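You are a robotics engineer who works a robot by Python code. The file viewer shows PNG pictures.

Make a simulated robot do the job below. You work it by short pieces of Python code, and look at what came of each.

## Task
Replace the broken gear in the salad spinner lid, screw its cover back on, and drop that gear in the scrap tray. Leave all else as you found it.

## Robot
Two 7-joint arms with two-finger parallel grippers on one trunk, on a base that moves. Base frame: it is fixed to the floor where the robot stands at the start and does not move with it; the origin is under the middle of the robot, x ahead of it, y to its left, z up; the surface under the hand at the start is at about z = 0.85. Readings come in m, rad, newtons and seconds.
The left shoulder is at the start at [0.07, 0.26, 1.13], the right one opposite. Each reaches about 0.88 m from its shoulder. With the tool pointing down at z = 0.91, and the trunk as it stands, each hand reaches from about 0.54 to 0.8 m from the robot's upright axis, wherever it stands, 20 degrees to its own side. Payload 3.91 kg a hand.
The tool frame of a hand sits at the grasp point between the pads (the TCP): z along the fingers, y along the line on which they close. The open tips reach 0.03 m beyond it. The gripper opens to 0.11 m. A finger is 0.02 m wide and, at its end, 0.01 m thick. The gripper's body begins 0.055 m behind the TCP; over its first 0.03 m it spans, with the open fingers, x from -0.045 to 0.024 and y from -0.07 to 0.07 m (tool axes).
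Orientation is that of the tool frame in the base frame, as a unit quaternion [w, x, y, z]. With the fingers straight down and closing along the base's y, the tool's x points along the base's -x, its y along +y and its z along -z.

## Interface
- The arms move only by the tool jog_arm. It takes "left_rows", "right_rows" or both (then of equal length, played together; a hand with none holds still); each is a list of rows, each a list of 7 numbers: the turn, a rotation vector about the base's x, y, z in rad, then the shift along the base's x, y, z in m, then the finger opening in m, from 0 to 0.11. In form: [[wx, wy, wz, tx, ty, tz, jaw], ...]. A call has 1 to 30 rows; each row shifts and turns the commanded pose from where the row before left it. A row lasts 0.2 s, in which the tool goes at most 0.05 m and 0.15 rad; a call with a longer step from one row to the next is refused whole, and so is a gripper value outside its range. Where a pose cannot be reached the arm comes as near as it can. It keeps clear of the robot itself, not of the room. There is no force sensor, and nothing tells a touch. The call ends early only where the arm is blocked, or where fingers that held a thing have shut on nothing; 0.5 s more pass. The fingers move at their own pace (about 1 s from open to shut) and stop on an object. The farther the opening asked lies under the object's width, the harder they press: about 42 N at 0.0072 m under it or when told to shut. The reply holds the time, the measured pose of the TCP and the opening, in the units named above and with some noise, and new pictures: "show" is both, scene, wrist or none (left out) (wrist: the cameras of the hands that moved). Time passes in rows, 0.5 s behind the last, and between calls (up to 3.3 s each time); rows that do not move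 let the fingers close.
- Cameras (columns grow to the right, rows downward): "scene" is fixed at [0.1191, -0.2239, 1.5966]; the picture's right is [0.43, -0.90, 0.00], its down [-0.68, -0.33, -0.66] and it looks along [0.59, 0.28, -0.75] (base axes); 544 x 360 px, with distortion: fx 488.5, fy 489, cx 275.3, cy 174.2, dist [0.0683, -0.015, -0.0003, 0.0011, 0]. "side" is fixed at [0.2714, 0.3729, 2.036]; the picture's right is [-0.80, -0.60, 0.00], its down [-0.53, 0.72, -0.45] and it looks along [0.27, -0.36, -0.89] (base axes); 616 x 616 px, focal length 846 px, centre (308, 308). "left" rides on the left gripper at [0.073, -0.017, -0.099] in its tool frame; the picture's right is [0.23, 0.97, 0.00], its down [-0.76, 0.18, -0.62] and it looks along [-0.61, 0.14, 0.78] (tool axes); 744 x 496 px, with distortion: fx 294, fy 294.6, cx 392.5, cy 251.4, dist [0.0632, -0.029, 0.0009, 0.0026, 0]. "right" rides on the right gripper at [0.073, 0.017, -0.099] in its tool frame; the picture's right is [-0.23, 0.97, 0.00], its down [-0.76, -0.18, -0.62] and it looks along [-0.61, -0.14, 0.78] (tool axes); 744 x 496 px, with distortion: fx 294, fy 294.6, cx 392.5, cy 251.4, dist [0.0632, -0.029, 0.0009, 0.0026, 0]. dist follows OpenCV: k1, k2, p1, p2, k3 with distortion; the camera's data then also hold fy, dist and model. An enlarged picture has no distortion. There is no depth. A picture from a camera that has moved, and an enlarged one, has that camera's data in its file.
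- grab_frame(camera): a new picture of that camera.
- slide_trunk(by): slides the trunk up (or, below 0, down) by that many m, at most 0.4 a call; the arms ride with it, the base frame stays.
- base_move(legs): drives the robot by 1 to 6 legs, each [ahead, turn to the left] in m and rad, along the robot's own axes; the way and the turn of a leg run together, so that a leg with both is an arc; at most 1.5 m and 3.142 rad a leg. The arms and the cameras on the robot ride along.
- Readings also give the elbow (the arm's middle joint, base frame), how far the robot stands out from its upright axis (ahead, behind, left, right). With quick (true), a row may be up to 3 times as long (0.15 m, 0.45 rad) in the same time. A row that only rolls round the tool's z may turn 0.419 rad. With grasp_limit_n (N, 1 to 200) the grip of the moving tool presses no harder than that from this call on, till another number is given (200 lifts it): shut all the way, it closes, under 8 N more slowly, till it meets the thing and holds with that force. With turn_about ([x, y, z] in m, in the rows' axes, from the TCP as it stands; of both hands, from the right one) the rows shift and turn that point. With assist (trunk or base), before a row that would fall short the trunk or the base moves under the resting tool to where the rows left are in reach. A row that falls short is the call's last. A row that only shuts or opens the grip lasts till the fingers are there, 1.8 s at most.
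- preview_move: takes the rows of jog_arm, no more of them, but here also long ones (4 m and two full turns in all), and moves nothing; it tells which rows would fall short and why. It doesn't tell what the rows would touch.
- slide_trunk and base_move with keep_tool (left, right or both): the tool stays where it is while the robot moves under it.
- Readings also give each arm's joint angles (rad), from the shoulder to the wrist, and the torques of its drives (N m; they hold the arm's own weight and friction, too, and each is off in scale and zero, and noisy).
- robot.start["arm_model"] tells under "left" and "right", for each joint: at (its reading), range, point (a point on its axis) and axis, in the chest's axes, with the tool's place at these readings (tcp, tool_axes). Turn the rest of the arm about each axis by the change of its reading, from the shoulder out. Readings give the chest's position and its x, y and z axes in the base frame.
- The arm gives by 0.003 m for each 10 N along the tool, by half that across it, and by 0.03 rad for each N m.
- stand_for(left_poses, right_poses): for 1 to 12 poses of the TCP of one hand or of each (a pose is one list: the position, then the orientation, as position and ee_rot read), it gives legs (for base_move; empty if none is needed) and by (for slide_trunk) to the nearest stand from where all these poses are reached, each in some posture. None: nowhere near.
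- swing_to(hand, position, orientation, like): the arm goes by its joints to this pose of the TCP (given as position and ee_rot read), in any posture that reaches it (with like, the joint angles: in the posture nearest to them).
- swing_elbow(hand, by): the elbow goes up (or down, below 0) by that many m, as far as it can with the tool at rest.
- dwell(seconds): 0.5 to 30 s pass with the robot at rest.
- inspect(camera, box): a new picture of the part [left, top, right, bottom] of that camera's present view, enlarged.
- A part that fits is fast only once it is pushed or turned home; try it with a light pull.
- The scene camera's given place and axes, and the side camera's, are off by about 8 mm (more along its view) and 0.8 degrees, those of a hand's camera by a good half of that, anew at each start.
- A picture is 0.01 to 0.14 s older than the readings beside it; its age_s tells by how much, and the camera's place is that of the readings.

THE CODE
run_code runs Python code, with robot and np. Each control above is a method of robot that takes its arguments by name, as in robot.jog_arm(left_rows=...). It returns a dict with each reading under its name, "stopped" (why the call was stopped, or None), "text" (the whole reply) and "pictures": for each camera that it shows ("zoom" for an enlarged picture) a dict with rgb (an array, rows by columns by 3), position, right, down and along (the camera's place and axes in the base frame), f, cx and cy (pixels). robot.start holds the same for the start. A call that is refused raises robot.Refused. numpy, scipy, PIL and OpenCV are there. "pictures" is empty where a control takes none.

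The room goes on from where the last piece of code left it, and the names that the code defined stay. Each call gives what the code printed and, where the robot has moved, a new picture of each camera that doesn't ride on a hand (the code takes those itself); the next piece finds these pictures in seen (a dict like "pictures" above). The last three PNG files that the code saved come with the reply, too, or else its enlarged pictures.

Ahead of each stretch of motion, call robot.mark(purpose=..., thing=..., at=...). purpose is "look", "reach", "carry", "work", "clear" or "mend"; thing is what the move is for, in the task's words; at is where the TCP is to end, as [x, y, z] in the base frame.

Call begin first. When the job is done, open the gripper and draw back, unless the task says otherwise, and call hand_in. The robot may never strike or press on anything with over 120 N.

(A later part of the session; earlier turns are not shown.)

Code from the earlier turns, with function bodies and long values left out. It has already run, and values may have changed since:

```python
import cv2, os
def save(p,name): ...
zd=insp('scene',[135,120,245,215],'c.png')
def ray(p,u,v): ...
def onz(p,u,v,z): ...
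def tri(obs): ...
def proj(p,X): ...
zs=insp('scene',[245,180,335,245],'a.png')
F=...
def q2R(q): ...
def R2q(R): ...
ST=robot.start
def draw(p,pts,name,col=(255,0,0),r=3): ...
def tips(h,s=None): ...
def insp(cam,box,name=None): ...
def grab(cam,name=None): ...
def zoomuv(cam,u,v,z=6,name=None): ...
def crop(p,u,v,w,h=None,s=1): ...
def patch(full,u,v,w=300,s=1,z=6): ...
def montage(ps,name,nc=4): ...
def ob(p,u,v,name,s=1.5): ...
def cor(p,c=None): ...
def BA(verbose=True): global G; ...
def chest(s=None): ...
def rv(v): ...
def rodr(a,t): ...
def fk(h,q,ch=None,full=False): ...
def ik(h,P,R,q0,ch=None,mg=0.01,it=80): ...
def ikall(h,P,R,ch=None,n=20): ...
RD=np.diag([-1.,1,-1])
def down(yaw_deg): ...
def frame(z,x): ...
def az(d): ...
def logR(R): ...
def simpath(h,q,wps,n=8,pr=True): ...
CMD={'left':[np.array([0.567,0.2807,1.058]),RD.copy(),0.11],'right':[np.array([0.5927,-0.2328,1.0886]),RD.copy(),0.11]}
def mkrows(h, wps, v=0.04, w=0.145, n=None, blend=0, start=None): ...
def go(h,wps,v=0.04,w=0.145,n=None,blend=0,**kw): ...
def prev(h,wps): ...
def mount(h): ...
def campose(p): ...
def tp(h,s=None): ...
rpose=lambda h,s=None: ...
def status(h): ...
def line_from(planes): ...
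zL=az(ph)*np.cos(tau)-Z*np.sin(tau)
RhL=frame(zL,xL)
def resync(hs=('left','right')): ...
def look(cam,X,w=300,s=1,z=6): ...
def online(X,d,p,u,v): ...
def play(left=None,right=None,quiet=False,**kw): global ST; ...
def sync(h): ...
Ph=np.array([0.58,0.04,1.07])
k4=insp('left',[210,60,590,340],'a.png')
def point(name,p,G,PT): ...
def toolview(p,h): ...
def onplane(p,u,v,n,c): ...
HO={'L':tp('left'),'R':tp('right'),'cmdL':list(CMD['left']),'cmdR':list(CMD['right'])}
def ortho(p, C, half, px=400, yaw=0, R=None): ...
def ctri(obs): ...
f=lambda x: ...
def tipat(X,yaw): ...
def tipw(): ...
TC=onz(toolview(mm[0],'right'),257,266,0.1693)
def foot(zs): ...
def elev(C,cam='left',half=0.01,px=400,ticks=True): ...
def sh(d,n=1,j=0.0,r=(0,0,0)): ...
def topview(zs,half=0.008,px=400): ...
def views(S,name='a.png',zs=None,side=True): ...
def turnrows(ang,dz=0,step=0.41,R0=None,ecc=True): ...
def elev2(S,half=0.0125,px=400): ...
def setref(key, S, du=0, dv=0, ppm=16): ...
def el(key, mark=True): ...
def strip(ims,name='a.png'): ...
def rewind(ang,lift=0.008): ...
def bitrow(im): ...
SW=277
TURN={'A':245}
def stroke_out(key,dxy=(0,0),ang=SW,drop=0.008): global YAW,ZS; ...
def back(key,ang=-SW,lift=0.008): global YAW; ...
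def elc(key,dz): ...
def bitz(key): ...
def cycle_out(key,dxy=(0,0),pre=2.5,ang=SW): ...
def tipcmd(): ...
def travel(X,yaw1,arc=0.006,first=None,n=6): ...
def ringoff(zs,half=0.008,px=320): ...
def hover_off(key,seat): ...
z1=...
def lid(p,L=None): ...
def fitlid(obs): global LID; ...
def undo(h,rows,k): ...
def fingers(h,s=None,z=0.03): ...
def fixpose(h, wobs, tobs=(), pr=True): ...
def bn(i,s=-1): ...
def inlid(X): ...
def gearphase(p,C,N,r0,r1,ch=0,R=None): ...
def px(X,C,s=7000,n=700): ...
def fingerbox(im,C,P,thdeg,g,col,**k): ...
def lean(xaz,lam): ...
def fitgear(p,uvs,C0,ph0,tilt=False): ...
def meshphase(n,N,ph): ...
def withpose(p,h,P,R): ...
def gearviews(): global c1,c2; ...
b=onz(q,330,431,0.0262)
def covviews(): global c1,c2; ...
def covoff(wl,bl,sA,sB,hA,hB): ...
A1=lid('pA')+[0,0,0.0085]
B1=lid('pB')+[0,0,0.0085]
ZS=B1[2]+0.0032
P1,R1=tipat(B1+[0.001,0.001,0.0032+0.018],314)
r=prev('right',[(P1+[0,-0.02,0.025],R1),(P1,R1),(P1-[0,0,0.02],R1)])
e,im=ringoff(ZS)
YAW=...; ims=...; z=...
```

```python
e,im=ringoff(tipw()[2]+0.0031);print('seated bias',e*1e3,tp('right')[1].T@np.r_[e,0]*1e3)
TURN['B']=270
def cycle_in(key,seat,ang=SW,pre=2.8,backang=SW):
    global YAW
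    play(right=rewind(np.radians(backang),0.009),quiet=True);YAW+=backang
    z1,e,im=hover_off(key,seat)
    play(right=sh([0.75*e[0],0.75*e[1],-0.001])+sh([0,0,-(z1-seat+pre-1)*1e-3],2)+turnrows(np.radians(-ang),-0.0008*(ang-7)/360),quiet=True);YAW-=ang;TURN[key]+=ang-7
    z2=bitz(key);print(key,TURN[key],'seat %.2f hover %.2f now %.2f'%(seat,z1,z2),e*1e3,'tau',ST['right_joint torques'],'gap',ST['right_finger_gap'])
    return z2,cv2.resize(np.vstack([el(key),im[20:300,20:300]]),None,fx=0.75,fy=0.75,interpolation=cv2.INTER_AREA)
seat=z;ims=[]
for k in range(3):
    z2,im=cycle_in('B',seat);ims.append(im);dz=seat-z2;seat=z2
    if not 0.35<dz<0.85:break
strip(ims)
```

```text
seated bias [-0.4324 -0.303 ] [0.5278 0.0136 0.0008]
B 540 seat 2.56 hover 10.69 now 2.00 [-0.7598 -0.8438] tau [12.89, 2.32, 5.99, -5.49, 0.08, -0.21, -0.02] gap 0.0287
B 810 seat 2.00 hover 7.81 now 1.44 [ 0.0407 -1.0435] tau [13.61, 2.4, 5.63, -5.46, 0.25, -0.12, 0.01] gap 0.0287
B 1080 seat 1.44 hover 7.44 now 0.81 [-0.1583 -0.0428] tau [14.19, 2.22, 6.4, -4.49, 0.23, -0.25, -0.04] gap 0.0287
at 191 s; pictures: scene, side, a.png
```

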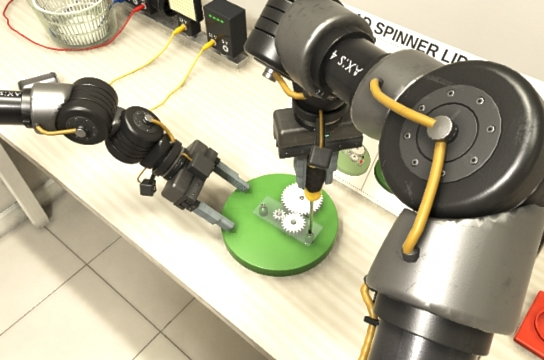

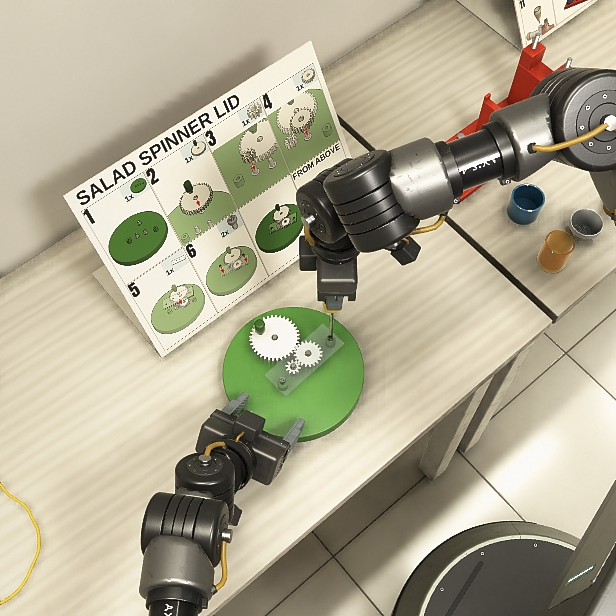

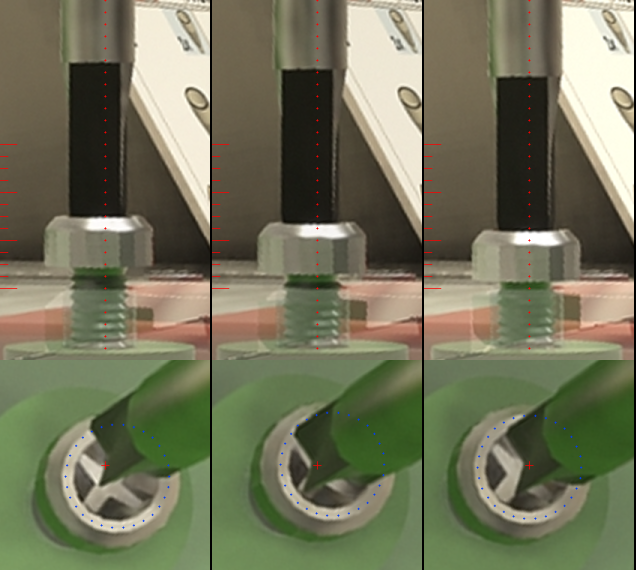

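```python
TC[0]+=0.0002
seat,im=cycle_in('B',seat);ims=[im]
def tq(): return ST['right_joint torques'][6]
def yawerr(): return round(float(logR(tp('right')[1]@CMD['right'][1].T)[2]*1e3),1)
if abs(tq())<0.2 and 0.1<seat<0.4:
    seat,im=cycle_in('B',seat,ang=52,pre=5);ims.append(im);print(yawerr())
strip(ims)
```

```text
B 1350 seat 0.81 hover 8.38 now 0.19 [0.5392 0.3555] tau [14.29, 2.12, 6.99, -5.4, 0.4, 0.29, -0.09] gap 0.0287
B 1395 seat 0.19 hover 7.94 now 0.12 [0.0402 0.1062] tau [9.86, 1.95, 3.9, -2.49, -0.04, 0.04, 0.03] gap 0.0287
-8.5
at 203 s; pictures: scene, side, a.png
```

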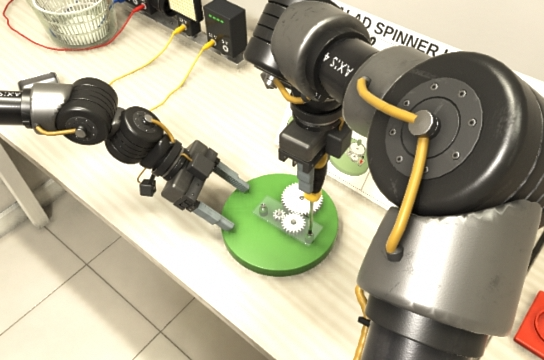

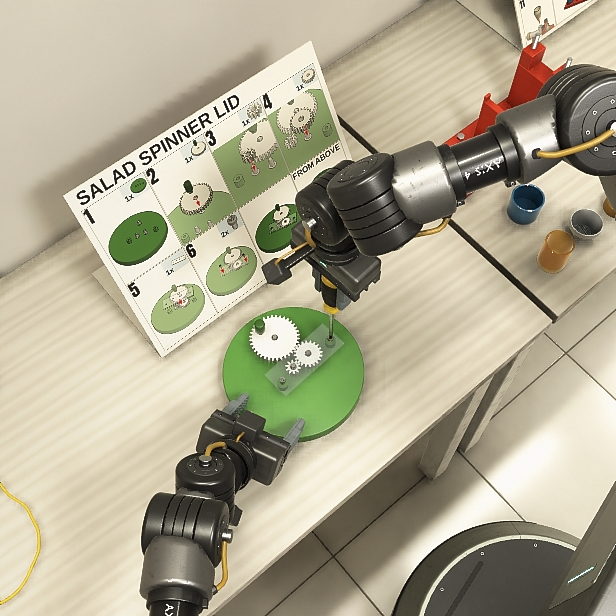

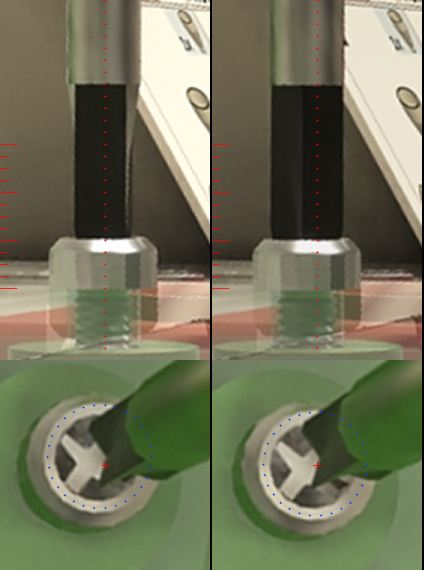

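```python
def lidpatch(cam,X):
    p=look(cam,X,200,1);return p['rgb'].astype(np.float32).mean(2)
def shift(a,b):
    r=cv2.matchTemplate(b,a[60:140,60:140],cv2.TM_CCOEFF_NORMED);v,u=np.unravel_index(r.argmax(),r.shape);return np.array([u-60,v-60]),round(float(r.max()),2)
def tighten(key,step,n,lim,ref):
    global YAW
    z0=bitz(key)
    for k in range(n):
        play(right=turnrows(np.radians(-step),step=0.15),quiet=True);YAW-=step;TURN[key]+=step
        z=bitz(key);s,c=shift(ref[2],lidpatch(*ref[:2]))
        print(TURN[key],'yaw',YAW,'tau7',tq(),'yawerr',yawerr(),'bit',z,'lid px',s,c,'gap',ST['right_finger_gap'],'tau1',ST['right_joint torques'][0])
        if abs(tq())>lim or z-z0>0.3 or (np.abs(s).max()>4 and c>0.8):break
H0=insp('right',[300,110,500,310])
REF=('scene',A1,lidpatch('scene',A1))
tighten('B',12,7,0.25,REF)
H1=insp('right',[300,110,500,310]);strip([el('B'),H0['rgb'][:,180:560],H1['rgb'][:,180:560]])
```

```text
1407 yaw 250 tau7 0.0 yawerr -0.1 bit 0.125 lid px [0 0] 1.0 gap 0.0287 tau1 10.33
1419 yaw 238 tau7 0.06 yawerr -4.4 bit 0.125 lid px [0 0] 1.0 gap 0.0287 tau1 10.21
1431 yaw 226 tau7 0.04 yawerr -3.4 bit 0.1875 lid px [0 0] 1.0 gap 0.0287 tau1 9.54
1443 yaw 214 tau7 0.13 yawerr 4.2 bit 0.125 lid px [0 0] 1.0 gap 0.0287 tau1 10.13
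1455 yaw 202 tau7 0.22 yawerr 6.3 bit 0.125 lid px [0 0] 1.0 gap 0.0287 tau1 10.43
1467 yaw 190 tau7 0.31 yawerr 10.9 bit 0.0625 lid px [0 0] 1.0 gap 0.0287 tau1 11.71
at 207 s; pictures: scene, side, a.png
```

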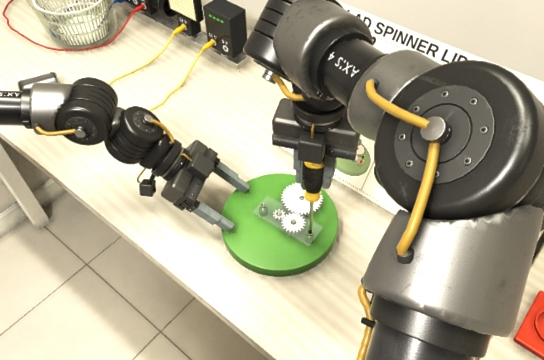

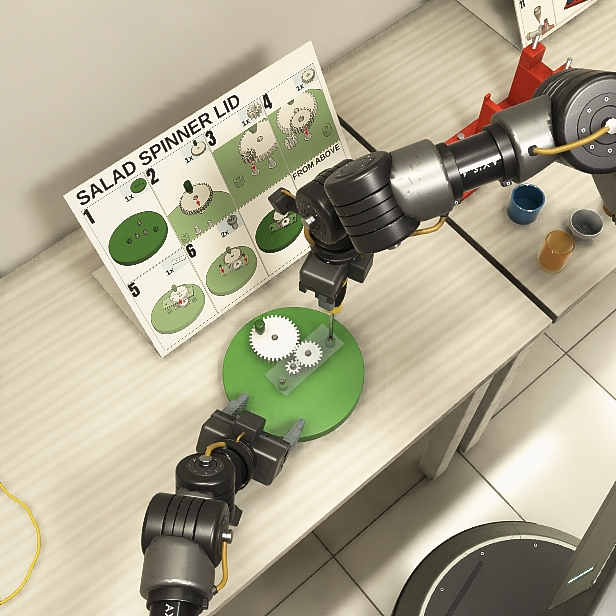

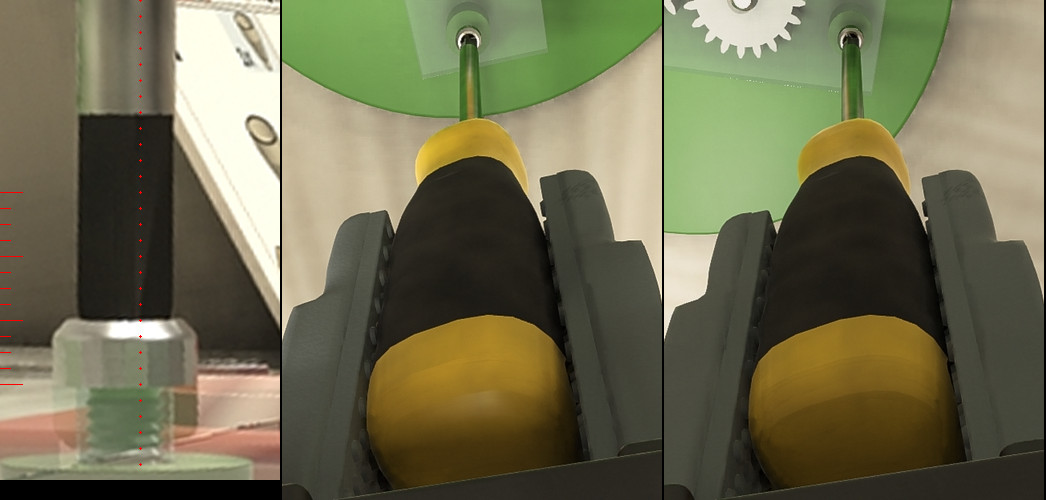

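```python
tighten('B',12,3,0.48,REF)
H1=insp('right',[300,110,500,310]);strip([el('B'),H1['rgb'][:,180:560],topview(B1[2],0.006,300)])
```

```text
1479 yaw 178 tau7 0.41 yawerr 8.5 bit 0.125 lid px [0 0] 1.0 gap 0.0287 tau1 11.72
1491 yaw 166 tau7 0.54 yawerr 10.6 bit 0.125 lid px [0 0] 1.0 gap 0.0287 tau1 9.78
at 209 s; pictures: scene, side, a.png
```

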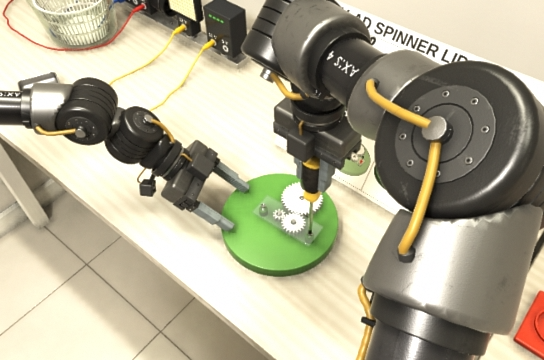

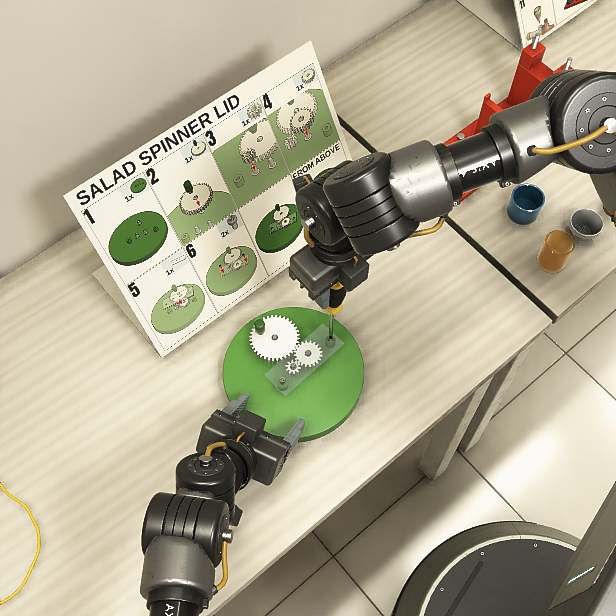

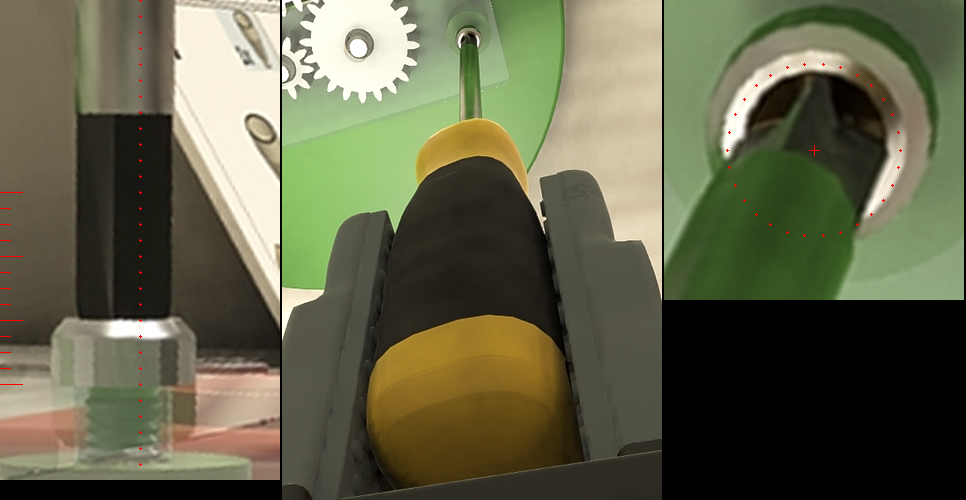

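```python
print(tipcmd()-B1)
ZS=A1[2]+0.0032
robot.mark(purpose='reach',thing='left cover screw',at=tipat(A1,307)[0].tolist())
rows=turnrows(np.radians(3),0.0)+sh([0,0,0.012],2)
save_=list(CMD['right']);
for x in rows: CMD['right']=[CMD['right'][0]+np.array(x[3:6]),rv(x[:3])@CMD['right'][1],0]
YAW+=3
rows+=travel(A1+[0.0015,0.0,0.0032+0.0045],307,arc=0.008,n=8);CMD['right']=save_
r=robot.preview_move(right_rows=rows);print(r['text']);assert 'every' in r['text']
play(right=rows);YAW=307
e,im=ringoff(ZS);print(e*1e3,bitz('A'))
strip([el('A'),im,look('side',A1+[0,0,0.006],300,3)['rgb'],el('B')])
```

```text
[ 0.0027 -0.0015 -0.0111]
every row is in reach
right cam [0.5762 0.0288 1.0719] read-cmd [-1.2  1.3  2.6] [-2.  1. -4.] cam-cmd [-0.7  1.6  1.7] [-2.6 -2.9 -4.9] gap 0.0287 
   q [2.309, -0.29, -2.403, 1.136, -0.812, 1.054, -2.243] tau [14.29, 9.51, 2.87, -8.57, -0.02, 0.03, -0.01] chest z 1.1296
[ 0.4517 -0.8154] 12.9375
at 213 s; pictures: scene, side, a.png
```

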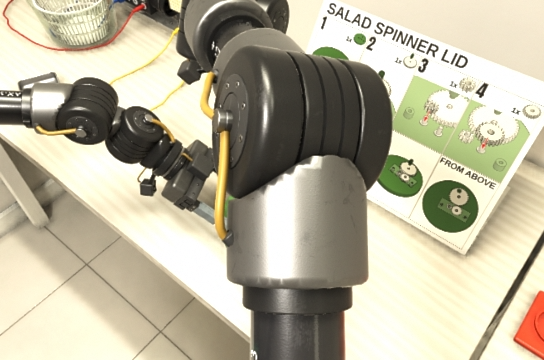

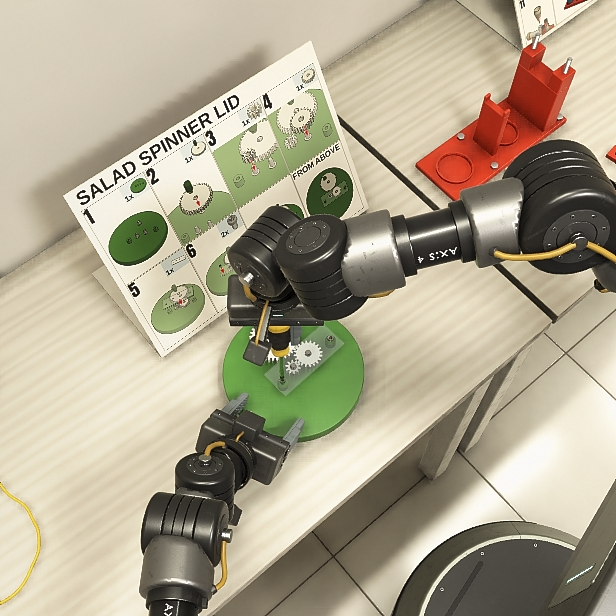

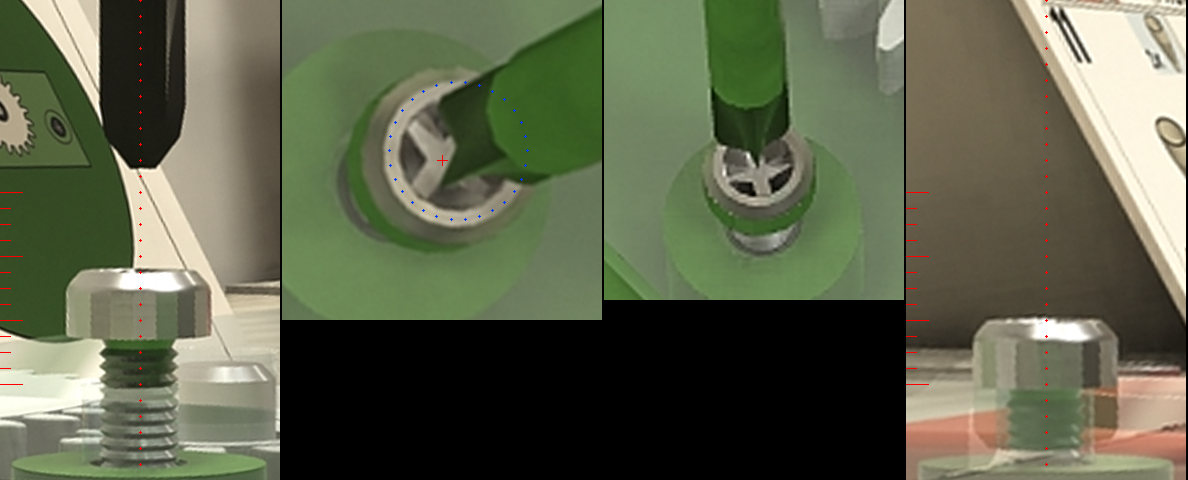

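```python
play(right=sh([0.0004,-0.0008,-0.004],1,r=(0,0,np.radians(3)))+sh([0,0,-0.0082],4),quiet=True);YAW+=3;z=bitz('A');print(z,ST['right_joint torques'])
ims=[el('A')]
robot.mark(purpose='work',thing='left cover screw',at=(CMD['right'][0]-[0,0,0.003]).tolist())
if abs(z-3.25)<0.4:
    play(right=turnrows(np.radians(-277),-0.0006));YAW-=277;seat=bitz('A');print(seat);TURN['A']=270;ims.append(el('A'))
    if 0.35<z-seat<0.85:
        for k in range(4):
            z2,im=cycle_in('A',seat);ims.append(im);dz=seat-z2;seat=z2
            if not 0.35<dz<0.85:break
strip(ims[-5:])
```

```text
3.25 [12.94, 7.67, 2.27, -7.24, 0.08, -0.24, -0.02]
right cam [0.5777 0.0248 1.0614] read-cmd [-1.3  1.6  5. ] [-5. -4. -0.] cam-cmd [ 0.1 -0.1  4. ] [-4.8 -4.8 -2.2] gap 0.0287 
   q [2.183, -0.272, -2.182, 0.995, -1.248, 0.906, 2.225] tau [12.09, 6.16, 4.3, -5.13, 0.48, 0.06, 0.06] chest z 1.13
2.5625
A 540 seat 2.56 hover 9.56 now 2.06 [0.7686 1.0433] tau [13.83, 5.69, 5.52, -6.0, 0.45, 0.06, -0.04] gap 0.0287
A 810 seat 2.06 hover 8.38 now 1.44 [ 0.0165 -0.6079] tau [12.88, 6.57, 4.76, -5.49, 0.36, -0.07, -0.01] gap 0.0287
A 1080 seat 1.44 hover 8.25 now 0.81 [ 0.3193 -0.4063] tau [13.88, 7.89, 4.66, -6.06, 0.51, -0.03, -0.06] gap 0.0287
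A 1350 seat 0.81 hover 8.38 now 0.19 [ 0.2708 -0.6555] tau [13.55, 7.38, 3.44, -5.38, 0.03, -0.17, 0.01] gap 0.0287
at 244 s; pictures: scene, side, a.png
```

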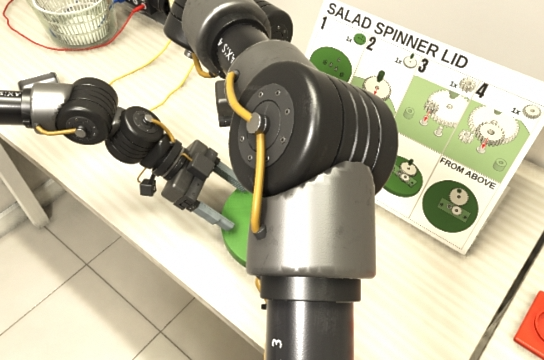

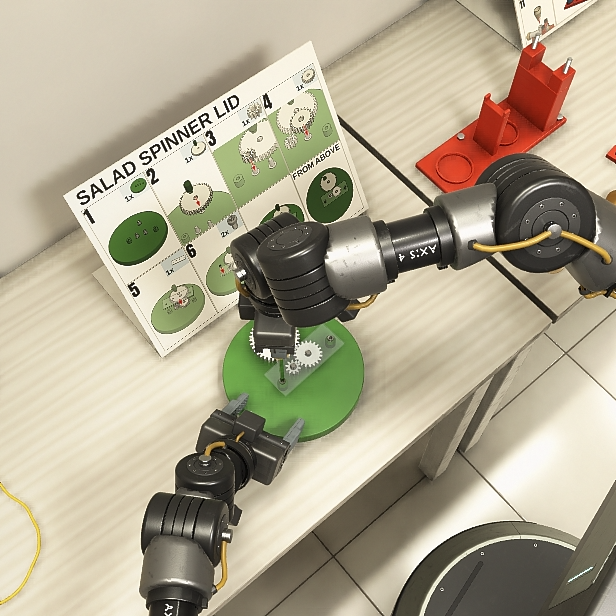

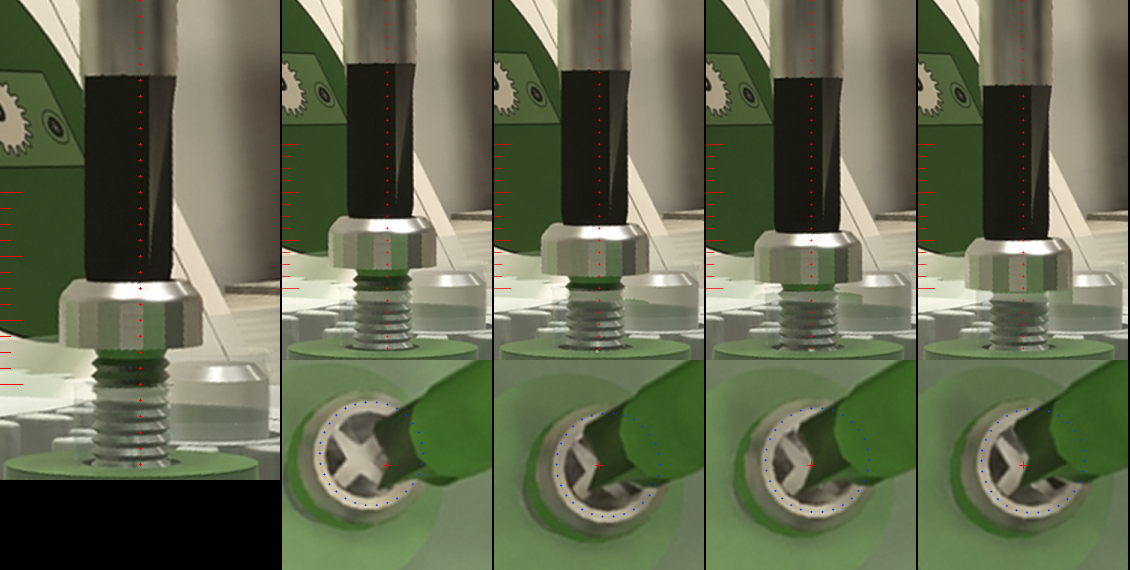

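```python
seat,im=cycle_in('A',seat,ang=117,pre=5,backang=187);print(yawerr())
REF=('side',B1,lidpatch('side',B1))
if abs(tq())<0.45 and seat<0.3: tighten('A',15,3,0.46,REF)
strip([im,el('A'),topview(A1[2],0.006,300)])
```

```text
A 1460 seat 0.19 hover 6.19 now 0.06 [ 0.2938 -0.7195] tau [11.44, 6.38, 2.31, -4.32, -0.38, -0.18, 0.2] gap 0.0287
7.0
1475 yaw 88 tau7 0.31 yawerr 9.7 bit 0.0625 lid px [0 0] 0.98 gap 0.0287 tau1 11.64
1490 yaw 73 tau7 0.3 yawerr 15.0 bit 0.0625 lid px [0 0] 0.97 gap 0.0287 tau1 11.44
1505 yaw 58 tau7 0.55 yawerr 18.6 bit 0.0625 lid px [0 0] 0.99 gap 0.0287 tau1 11.11
at 251 s; pictures: scene, side, a.png
```

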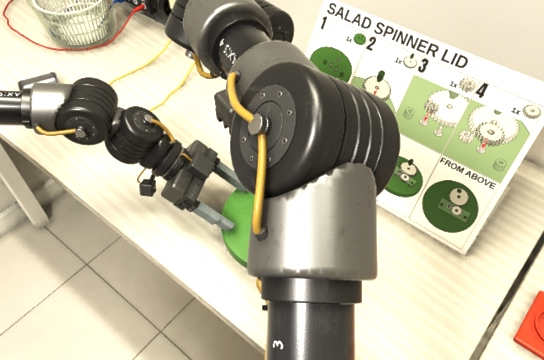

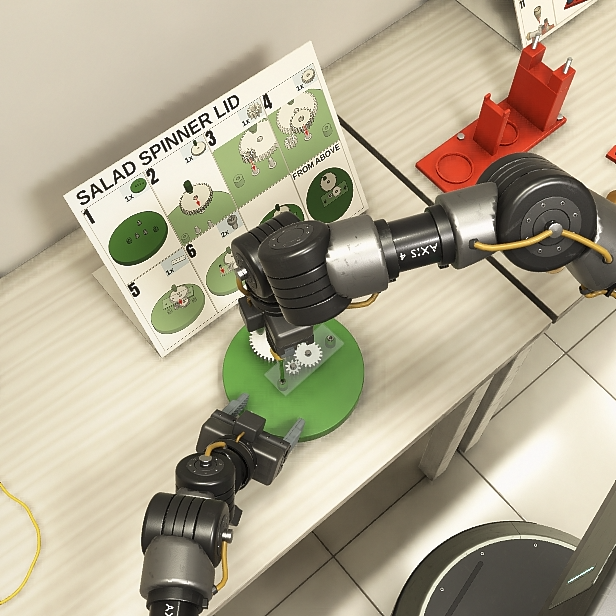

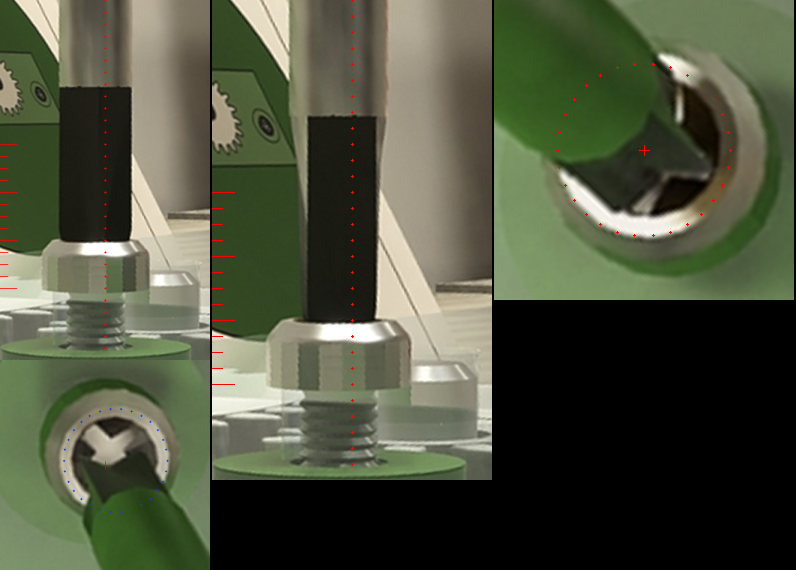

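```python
def after(h,rows,c=None):
    c=c or CMD[h];out=[]
    for x in rows: c=[c[0]+np.array(x[3:6]),rv(x[:3])@c[1],x[6]];out.append(c)
    return out
r0=turnrows(np.radians(3),0.0)+sh([0,0,0.014],2);c=after('right',r0)[-1]
PRh,RRh=HO['R']
rr=r0+mkrows('right',[(c[0]+[0,-0.003,0.015],c[1],0,0.015),(PRh+[0.001,0,0.002],RRh,0)],start=c,blend=0.5,w=0.13)
rl=[[0]*6+[0.08]]*3+mkrows('left',[(CMD['left'][0]+[0,0.002,0.022],None,0.08,0.022),(CMD['left'][0]+[0.005,0.04,0.08],None,0.07),(Ph-0.075*zL,RhL,0.06)],blend=0.6,n=len(rr)-3)
def hull(c,drv=False):
    P,R,j=c;j=max(j,0.03);pts=[]
    for s in(-1,1):pts+=[[x,s*(j/2+t),z] for x in(-.01,.01) for t in(0,.014) for z in np.linspace(-.055,.03,12)]
    pts+=[[x,y,z] for x in np.linspace(-.03,.03,5) for y in np.linspace(-.07,.07,12) for z in(-.055,-.075,-.1)]
    pts+=[[x,y,z] for x in(-.06,.06,.09) for y in(-.03,0,.03) for z in(-.075,-.11)]
    if drv:pts+=[[0,0,z] for z in np.linspace(0,.171,25)]
    return P+np.array(pts)@R.T
from scipy.spatial.distance import cdist
print(len(rl),len(rr),[round(cdist(hull(a),hull(b,True)).min(),3) for a,b in zip(after('left',rl),after('right',rr))])
r=robot.preview_move(left_rows=rl,right_rows=rr);print(r['text'])
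```

```text
13 13 [np.float64(0.052), np.float64(0.052), np.float64(0.054), np.float64(0.057), np.float64(0.057), np.float64(0.056), np.float64(0.059), np.float64(0.059), np.float64(0.057), np.float64(0.048), np.float64(0.033), np.float64(0.031), np.float64(0.037)]
every row is in reach
at 251 s; pictures: scene, side
```

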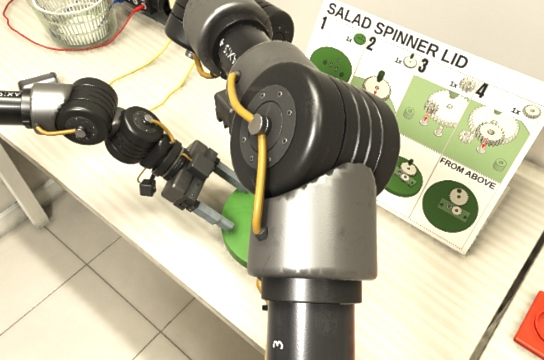

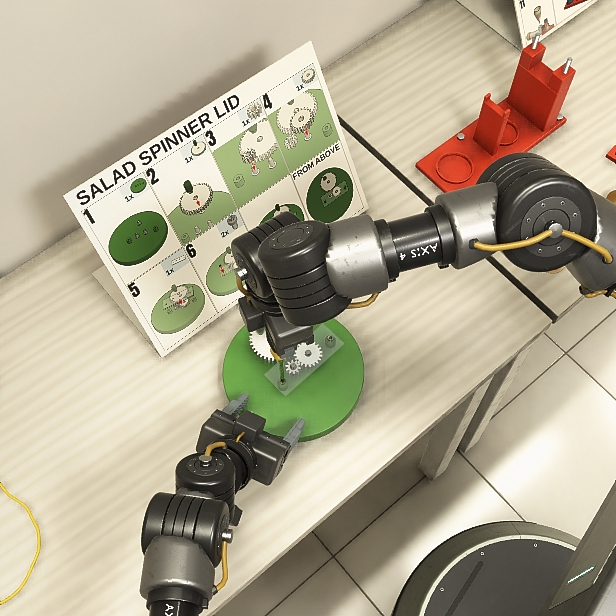

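```python
robot.mark(purpose='carry',thing='screwdriver back to the left hand',at=PRh.tolist())
play(left=rl,right=rr,grasp_limit_n=200)
PR,RR=tp('right');PL,RL=tp('left')
rel=HO['R'][1].T@(HO['L'][0]-HO['R'][0]);tgt=PR+RR@rel;d=tgt-PL;print(d,RL.T@d)
assert np.abs((RL.T@d)[:2]).max()<0.007
robot.mark(purpose='reach',thing='screwdriver',at=tgt.tolist())
play(left=sh(d,4,0.056))
r1=insp('right',[270,100,570,320],'a.png');k6=insp('left',[210,60,590,340],'b.png')
```

```text
left cam [0.5777 0.1057 1.1104] read-cmd [-1.2  1.8  3.5] [ 2.  2. -3.] cam-cmd [-2.3  0.7  2.9] [ 2.4  1.7 -5.2] gap 0.0597 
   q [1.833, 0.705, -1.604, 1.614, -0.648, 0.691, 1.396] tau [27.62, -1.64, 8.93, 0.26, 2.37, 0.22, -0.14] chest z 1.1287
right cam [0.5786 0.0213 1.0784] read-cmd [-0.4  1.   5.3] [ 2.  0. -5.] cam-cmd [-0.8  2.6  2.8] [ 2.7  1.1 -1.6] gap 0.0287 
   q [1.969, 0.133, -1.627, 1.25, -1.223, 0.574, 2.871] tau [16.2, 2.15, 10.82, -2.71, 1.13, 0.03, -0.06] chest z 1.1287
[ 0.0014 -0.0625 -0.0346] [-0.0015  0.0018  0.0714]
left cam [0.5804 0.0436 1.0746] read-cmd [-0.9  2.   3.7] [ 2.  3. -7.] cam-cmd [-1.   1.1  1.7] [ 2.7  2.7 -4.6] gap 0.0563 
   q [1.747, 0.588, -1.587, 1.614, -0.606, 0.557, 1.415] tau [29.47, 0.14, 9.51, 0.6, 2.55, -0.04, -0.12] chest z 1.1288
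at 256 s; pictures: scene, side, a.png, b.png
```

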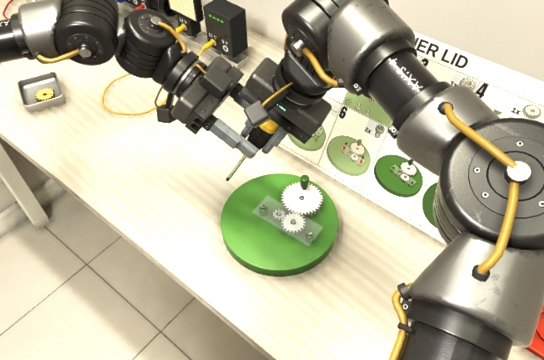

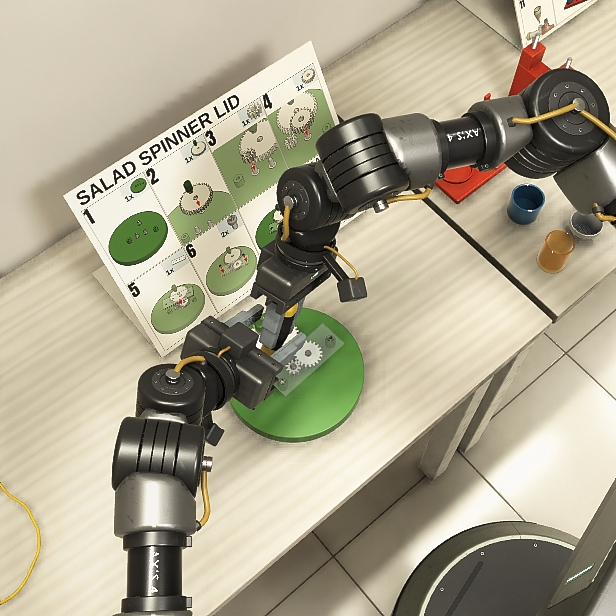

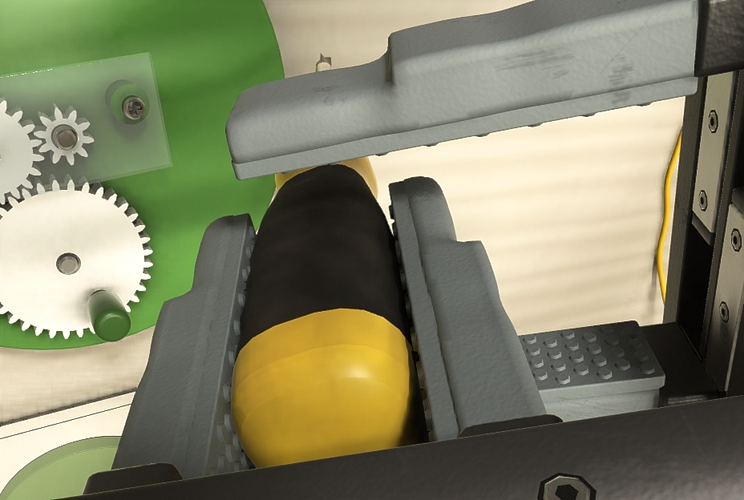

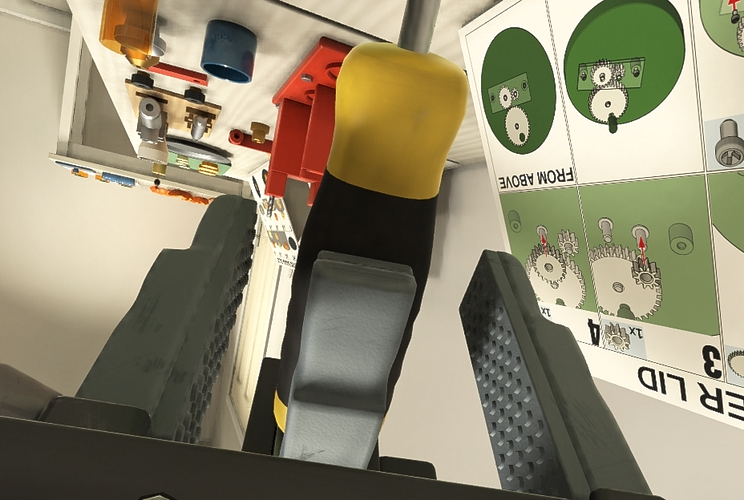

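```python
play(left=sh(RL@np.array([-0.0012,-0.0008,-0.0012]),1,0.045)+[[0]*6+[0.0]],grasp_limit_n=200)
k7=insp('left',[210,60,590,340])
assert 0.031<ST['left_finger_gap']<0.0335
robot.mark(purpose='clear',thing='screwdriver',at=(CMD['right'][0]-0.09*RRh[:,2]).tolist())
play(right=[[0]*6+[0.048]]+sh(-0.09*RRh[:,2],4,0.05))
k8=insp('left',[210,60,590,340]);strip([k4['rgb'][:,220:560],k7['rgb'][:,220:560],k8['rgb'][:,220:560]]);status('left')
```

```text
left cam [0.5808 0.043  1.0769] read-cmd [0.3 0.5 2. ] [ 2.  5. -8.] cam-cmd [0.2 0.1 2.3] [ 1.6  2.7 -6.5] gap 0.0328 
   q [1.749, 0.588, -1.583, 1.614, -0.607, 0.559, 1.419] tau [28.68, -0.26, 9.3, -0.19, 2.5, -0.41, -0.16] chest z 1.1287
right cam [ 0.5807 -0.0239  1.1609] read-cmd [-1.8 -1.4  3.1] [ 2.  0. -5.] cam-cmd [-1.  -2.3  4.9] [ 3.6  0.4 -4.8] gap 0.051 
   q [2.15, 0.162, -1.737, 1.161, -1.265, 0.803, 2.782] tau [14.99, 0.64, 8.53, -4.37, 0.9, -0.07, 0.11] chest z 1.129
left cam [0.5811 0.043  1.0767] read-cmd [0.6 0.6 1.8] [ 2.  3. -5.] cam-cmd [0.5 0.1 2.1] [ 1.8  1.9 -5.1] gap 0.0328 
   q [1.749, 0.588, -1.583, 1.614, -0.607, 0.557, 1.419] tau [29.4, 0.07, 9.91, 1.13, 2.77, 0.06, -0.12] chest z 1.129
at 259 s; pictures: scene, side, a.png
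```

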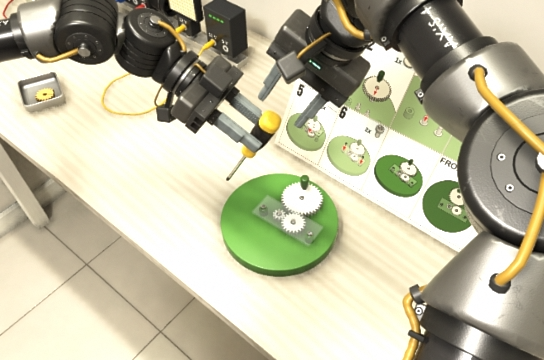

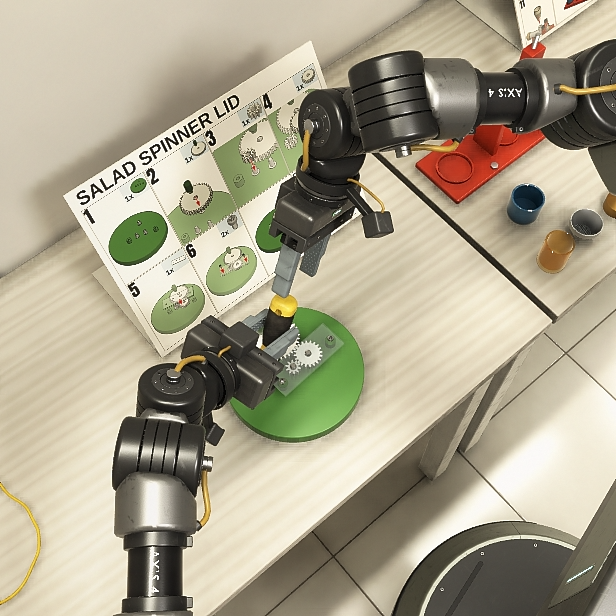

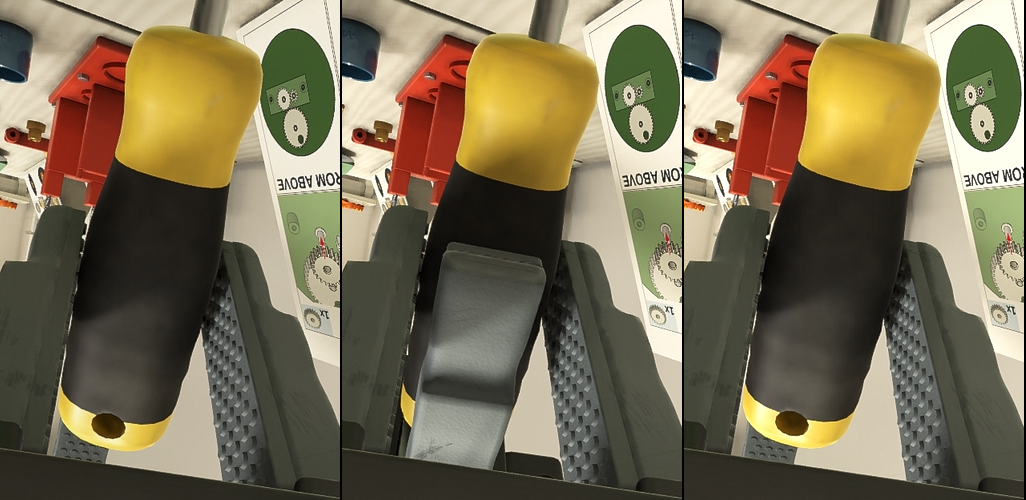

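```python
PD=np.array([0.577,0.2173,0.8825]);RDv=down(-185.5)
rl=mkrows('left',[(PD+[0,-0.01,0.085],RDv,0),(PD+[0,0,0.012],RDv,0,0.025),(PD,RDv,0,0.005)],blend=1,w=0.13)
rr=mkrows('right',[([0.58,-0.2,1.15],RD,0.11)],n=10)
r=robot.preview_move(left_rows=rl,right_rows=rr+[[0]*6+[0.11]]*(len(rl)-len(rr)));print(r['text']);assert 'every' in r['text']
robot.mark(purpose='carry',thing='screwdriver back to its place',at=PD.tolist())
play(left=rl,right=rr)
k9=insp('left',[210,60,590,340]);s9=insp('scene',[135,120,245,215]);strip([k9['rgb'][:,180:600],np.vstack([s9['rgb'][30:330,100:420],zd['rgb'][30:330,100:420]])])
```

```text
every row is in reach
left cam [0.5752 0.2171 0.8849] read-cmd [-0.5  0.6  3.1] [-2.  0.  2.] cam-cmd [-1.8 -0.2  2.4] [-1.4  0.8  1.8] gap 0.0328 
   q [1.93, 0.37, -2.189, 1.574, -1.086, 0.333, -0.483] tau [29.84, -0.62, 6.57, -0.27, 0.28, -0.27, -0.11] chest z 1.1289
right cam [ 0.5775 -0.1988  1.1549] read-cmd [-1.3  1.2  4.7] [ 4. -4. -2.] cam-cmd [-2.5  1.2  4.9] [ 3.7 -5.1 -0.5] gap 0.1097 
   q [2.412, 0.157, -2.332, 1.267, -1.323, 0.953, 2.473] tau [13.88, 0.21, 4.87, -6.83, 0.07, -0.03, 0.02] chest z 1.1289
at 263 s; pictures: scene, side, a.png
```

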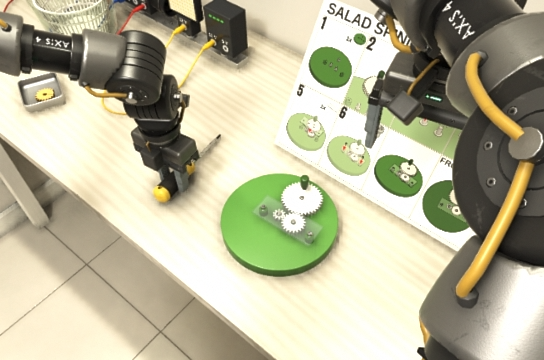

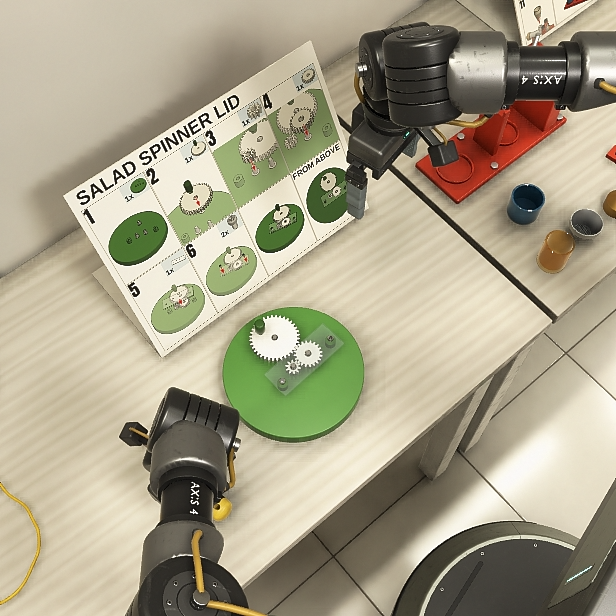

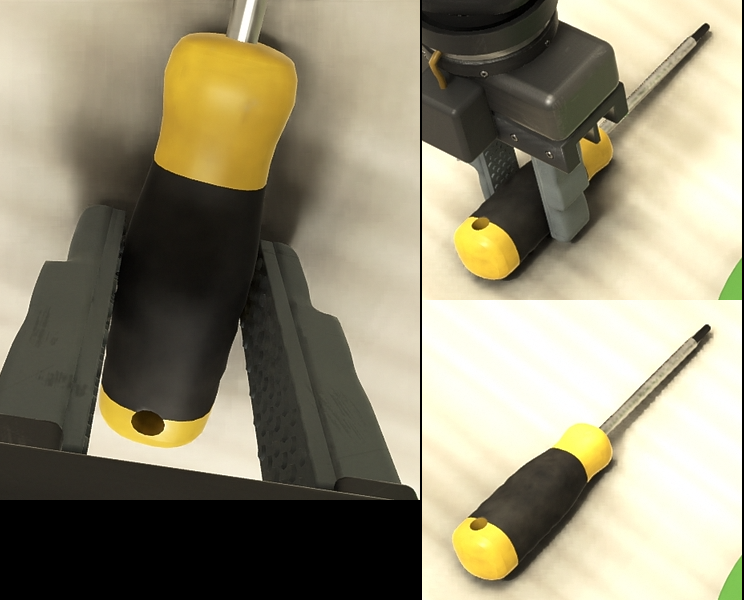

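```python
robot.mark(purpose='clear',thing='screwdriver',at=[0.57,0.30,1.05])
play(left=sh([0,0,-0.0012])+[[0]*6+[0.06]],quiet=True)
go('left',[(CMD['left'][0]+[0,0,0.06],None,0.08,0.03),([0.57,0.30,1.05],None,0.11)],blend=0.8)
a=insp('side',[210,290,380,460]);strip([cv2.resize(z1['rgb'],(520,520)),cv2.resize(a['rgb'],(520,520))],'a.png')
b=insp('scene',[245,180,335,245]);strip([zs['rgb'],b['rgb']],'b.png')
c=insp('scene',[0,55,100,125]);d=insp('scene',[135,120,245,215]);strip([c['rgb'],d['rgb']],'c.png')
```

```text
left cam [0.5682 0.2986 1.0523] read-cmd [-1.3 -0.3  1.4] [ 2. -6. -0.] cam-cmd [-1.8 -1.4  2.3] [ 0.7 -2.6 -0.2] gap 0.11 
   q [2.271, 0.482, -2.243, 1.529, -1.295, 0.616, -0.744] tau [26.73, -2.79, 6.37, -1.98, -0.04, -0.13, -0.17] chest z 1.1292
Traceback (most recent call last):
  File "code95", line 5, in <module>
    a=insp('side',[210,290,380,460]);strip([cv2.resize(z1['rgb'],(520,520)),cv2.resize(a['rgb'],(520,520))],'a.png')
                                                       ~~^^^^^^^
TypeError: 'float' object is not subscriptable
at 266 s; pictures: scene, side, 853_zoom.png
```

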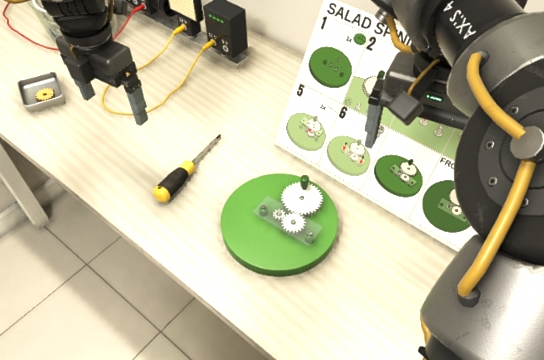

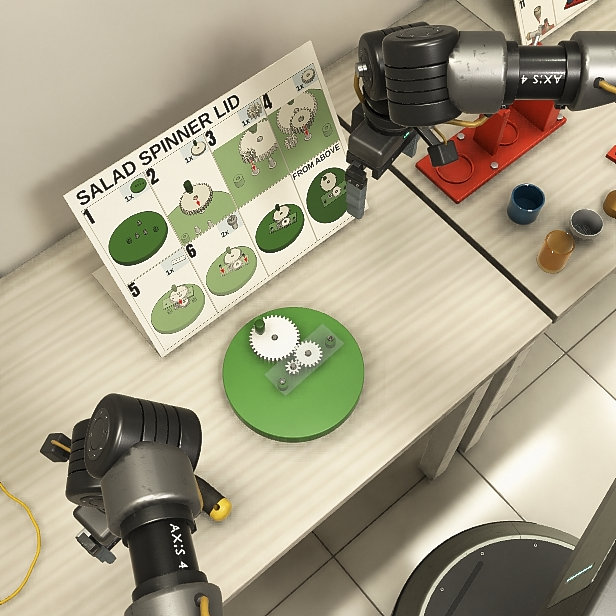

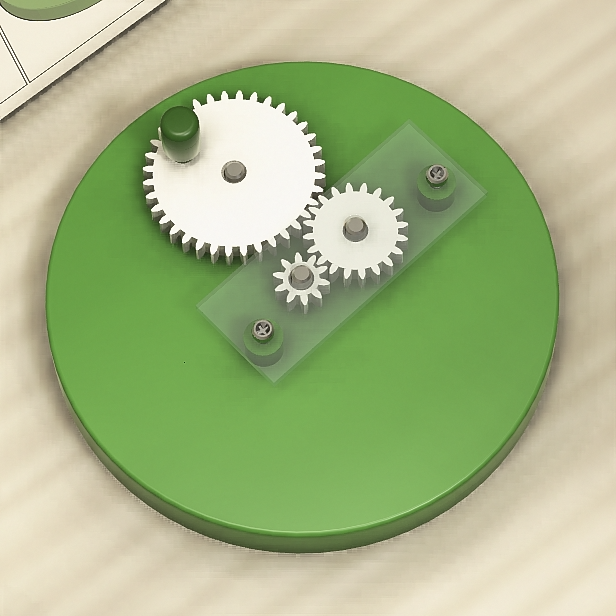

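```python
b=insp('scene',[245,180,335,245]);strip([F['A'][1][0]['rgb'],b['rgb']],'b.png')
c=insp('scene',[0,55,100,125]);d=insp('scene',[135,120,245,215]);strip([c['rgb'],d['rgb']],'c.png')
```

```text
at 266 s; pictures: b.png, c.png
```

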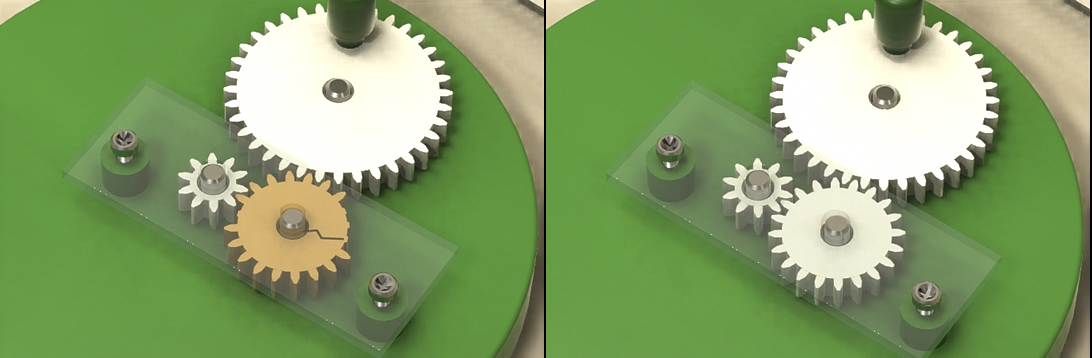

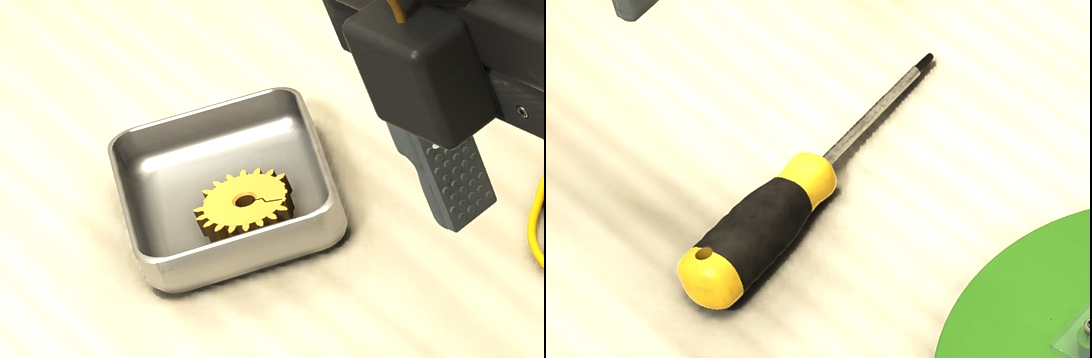

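Request:
hand_in()

```text
Handed in.
```

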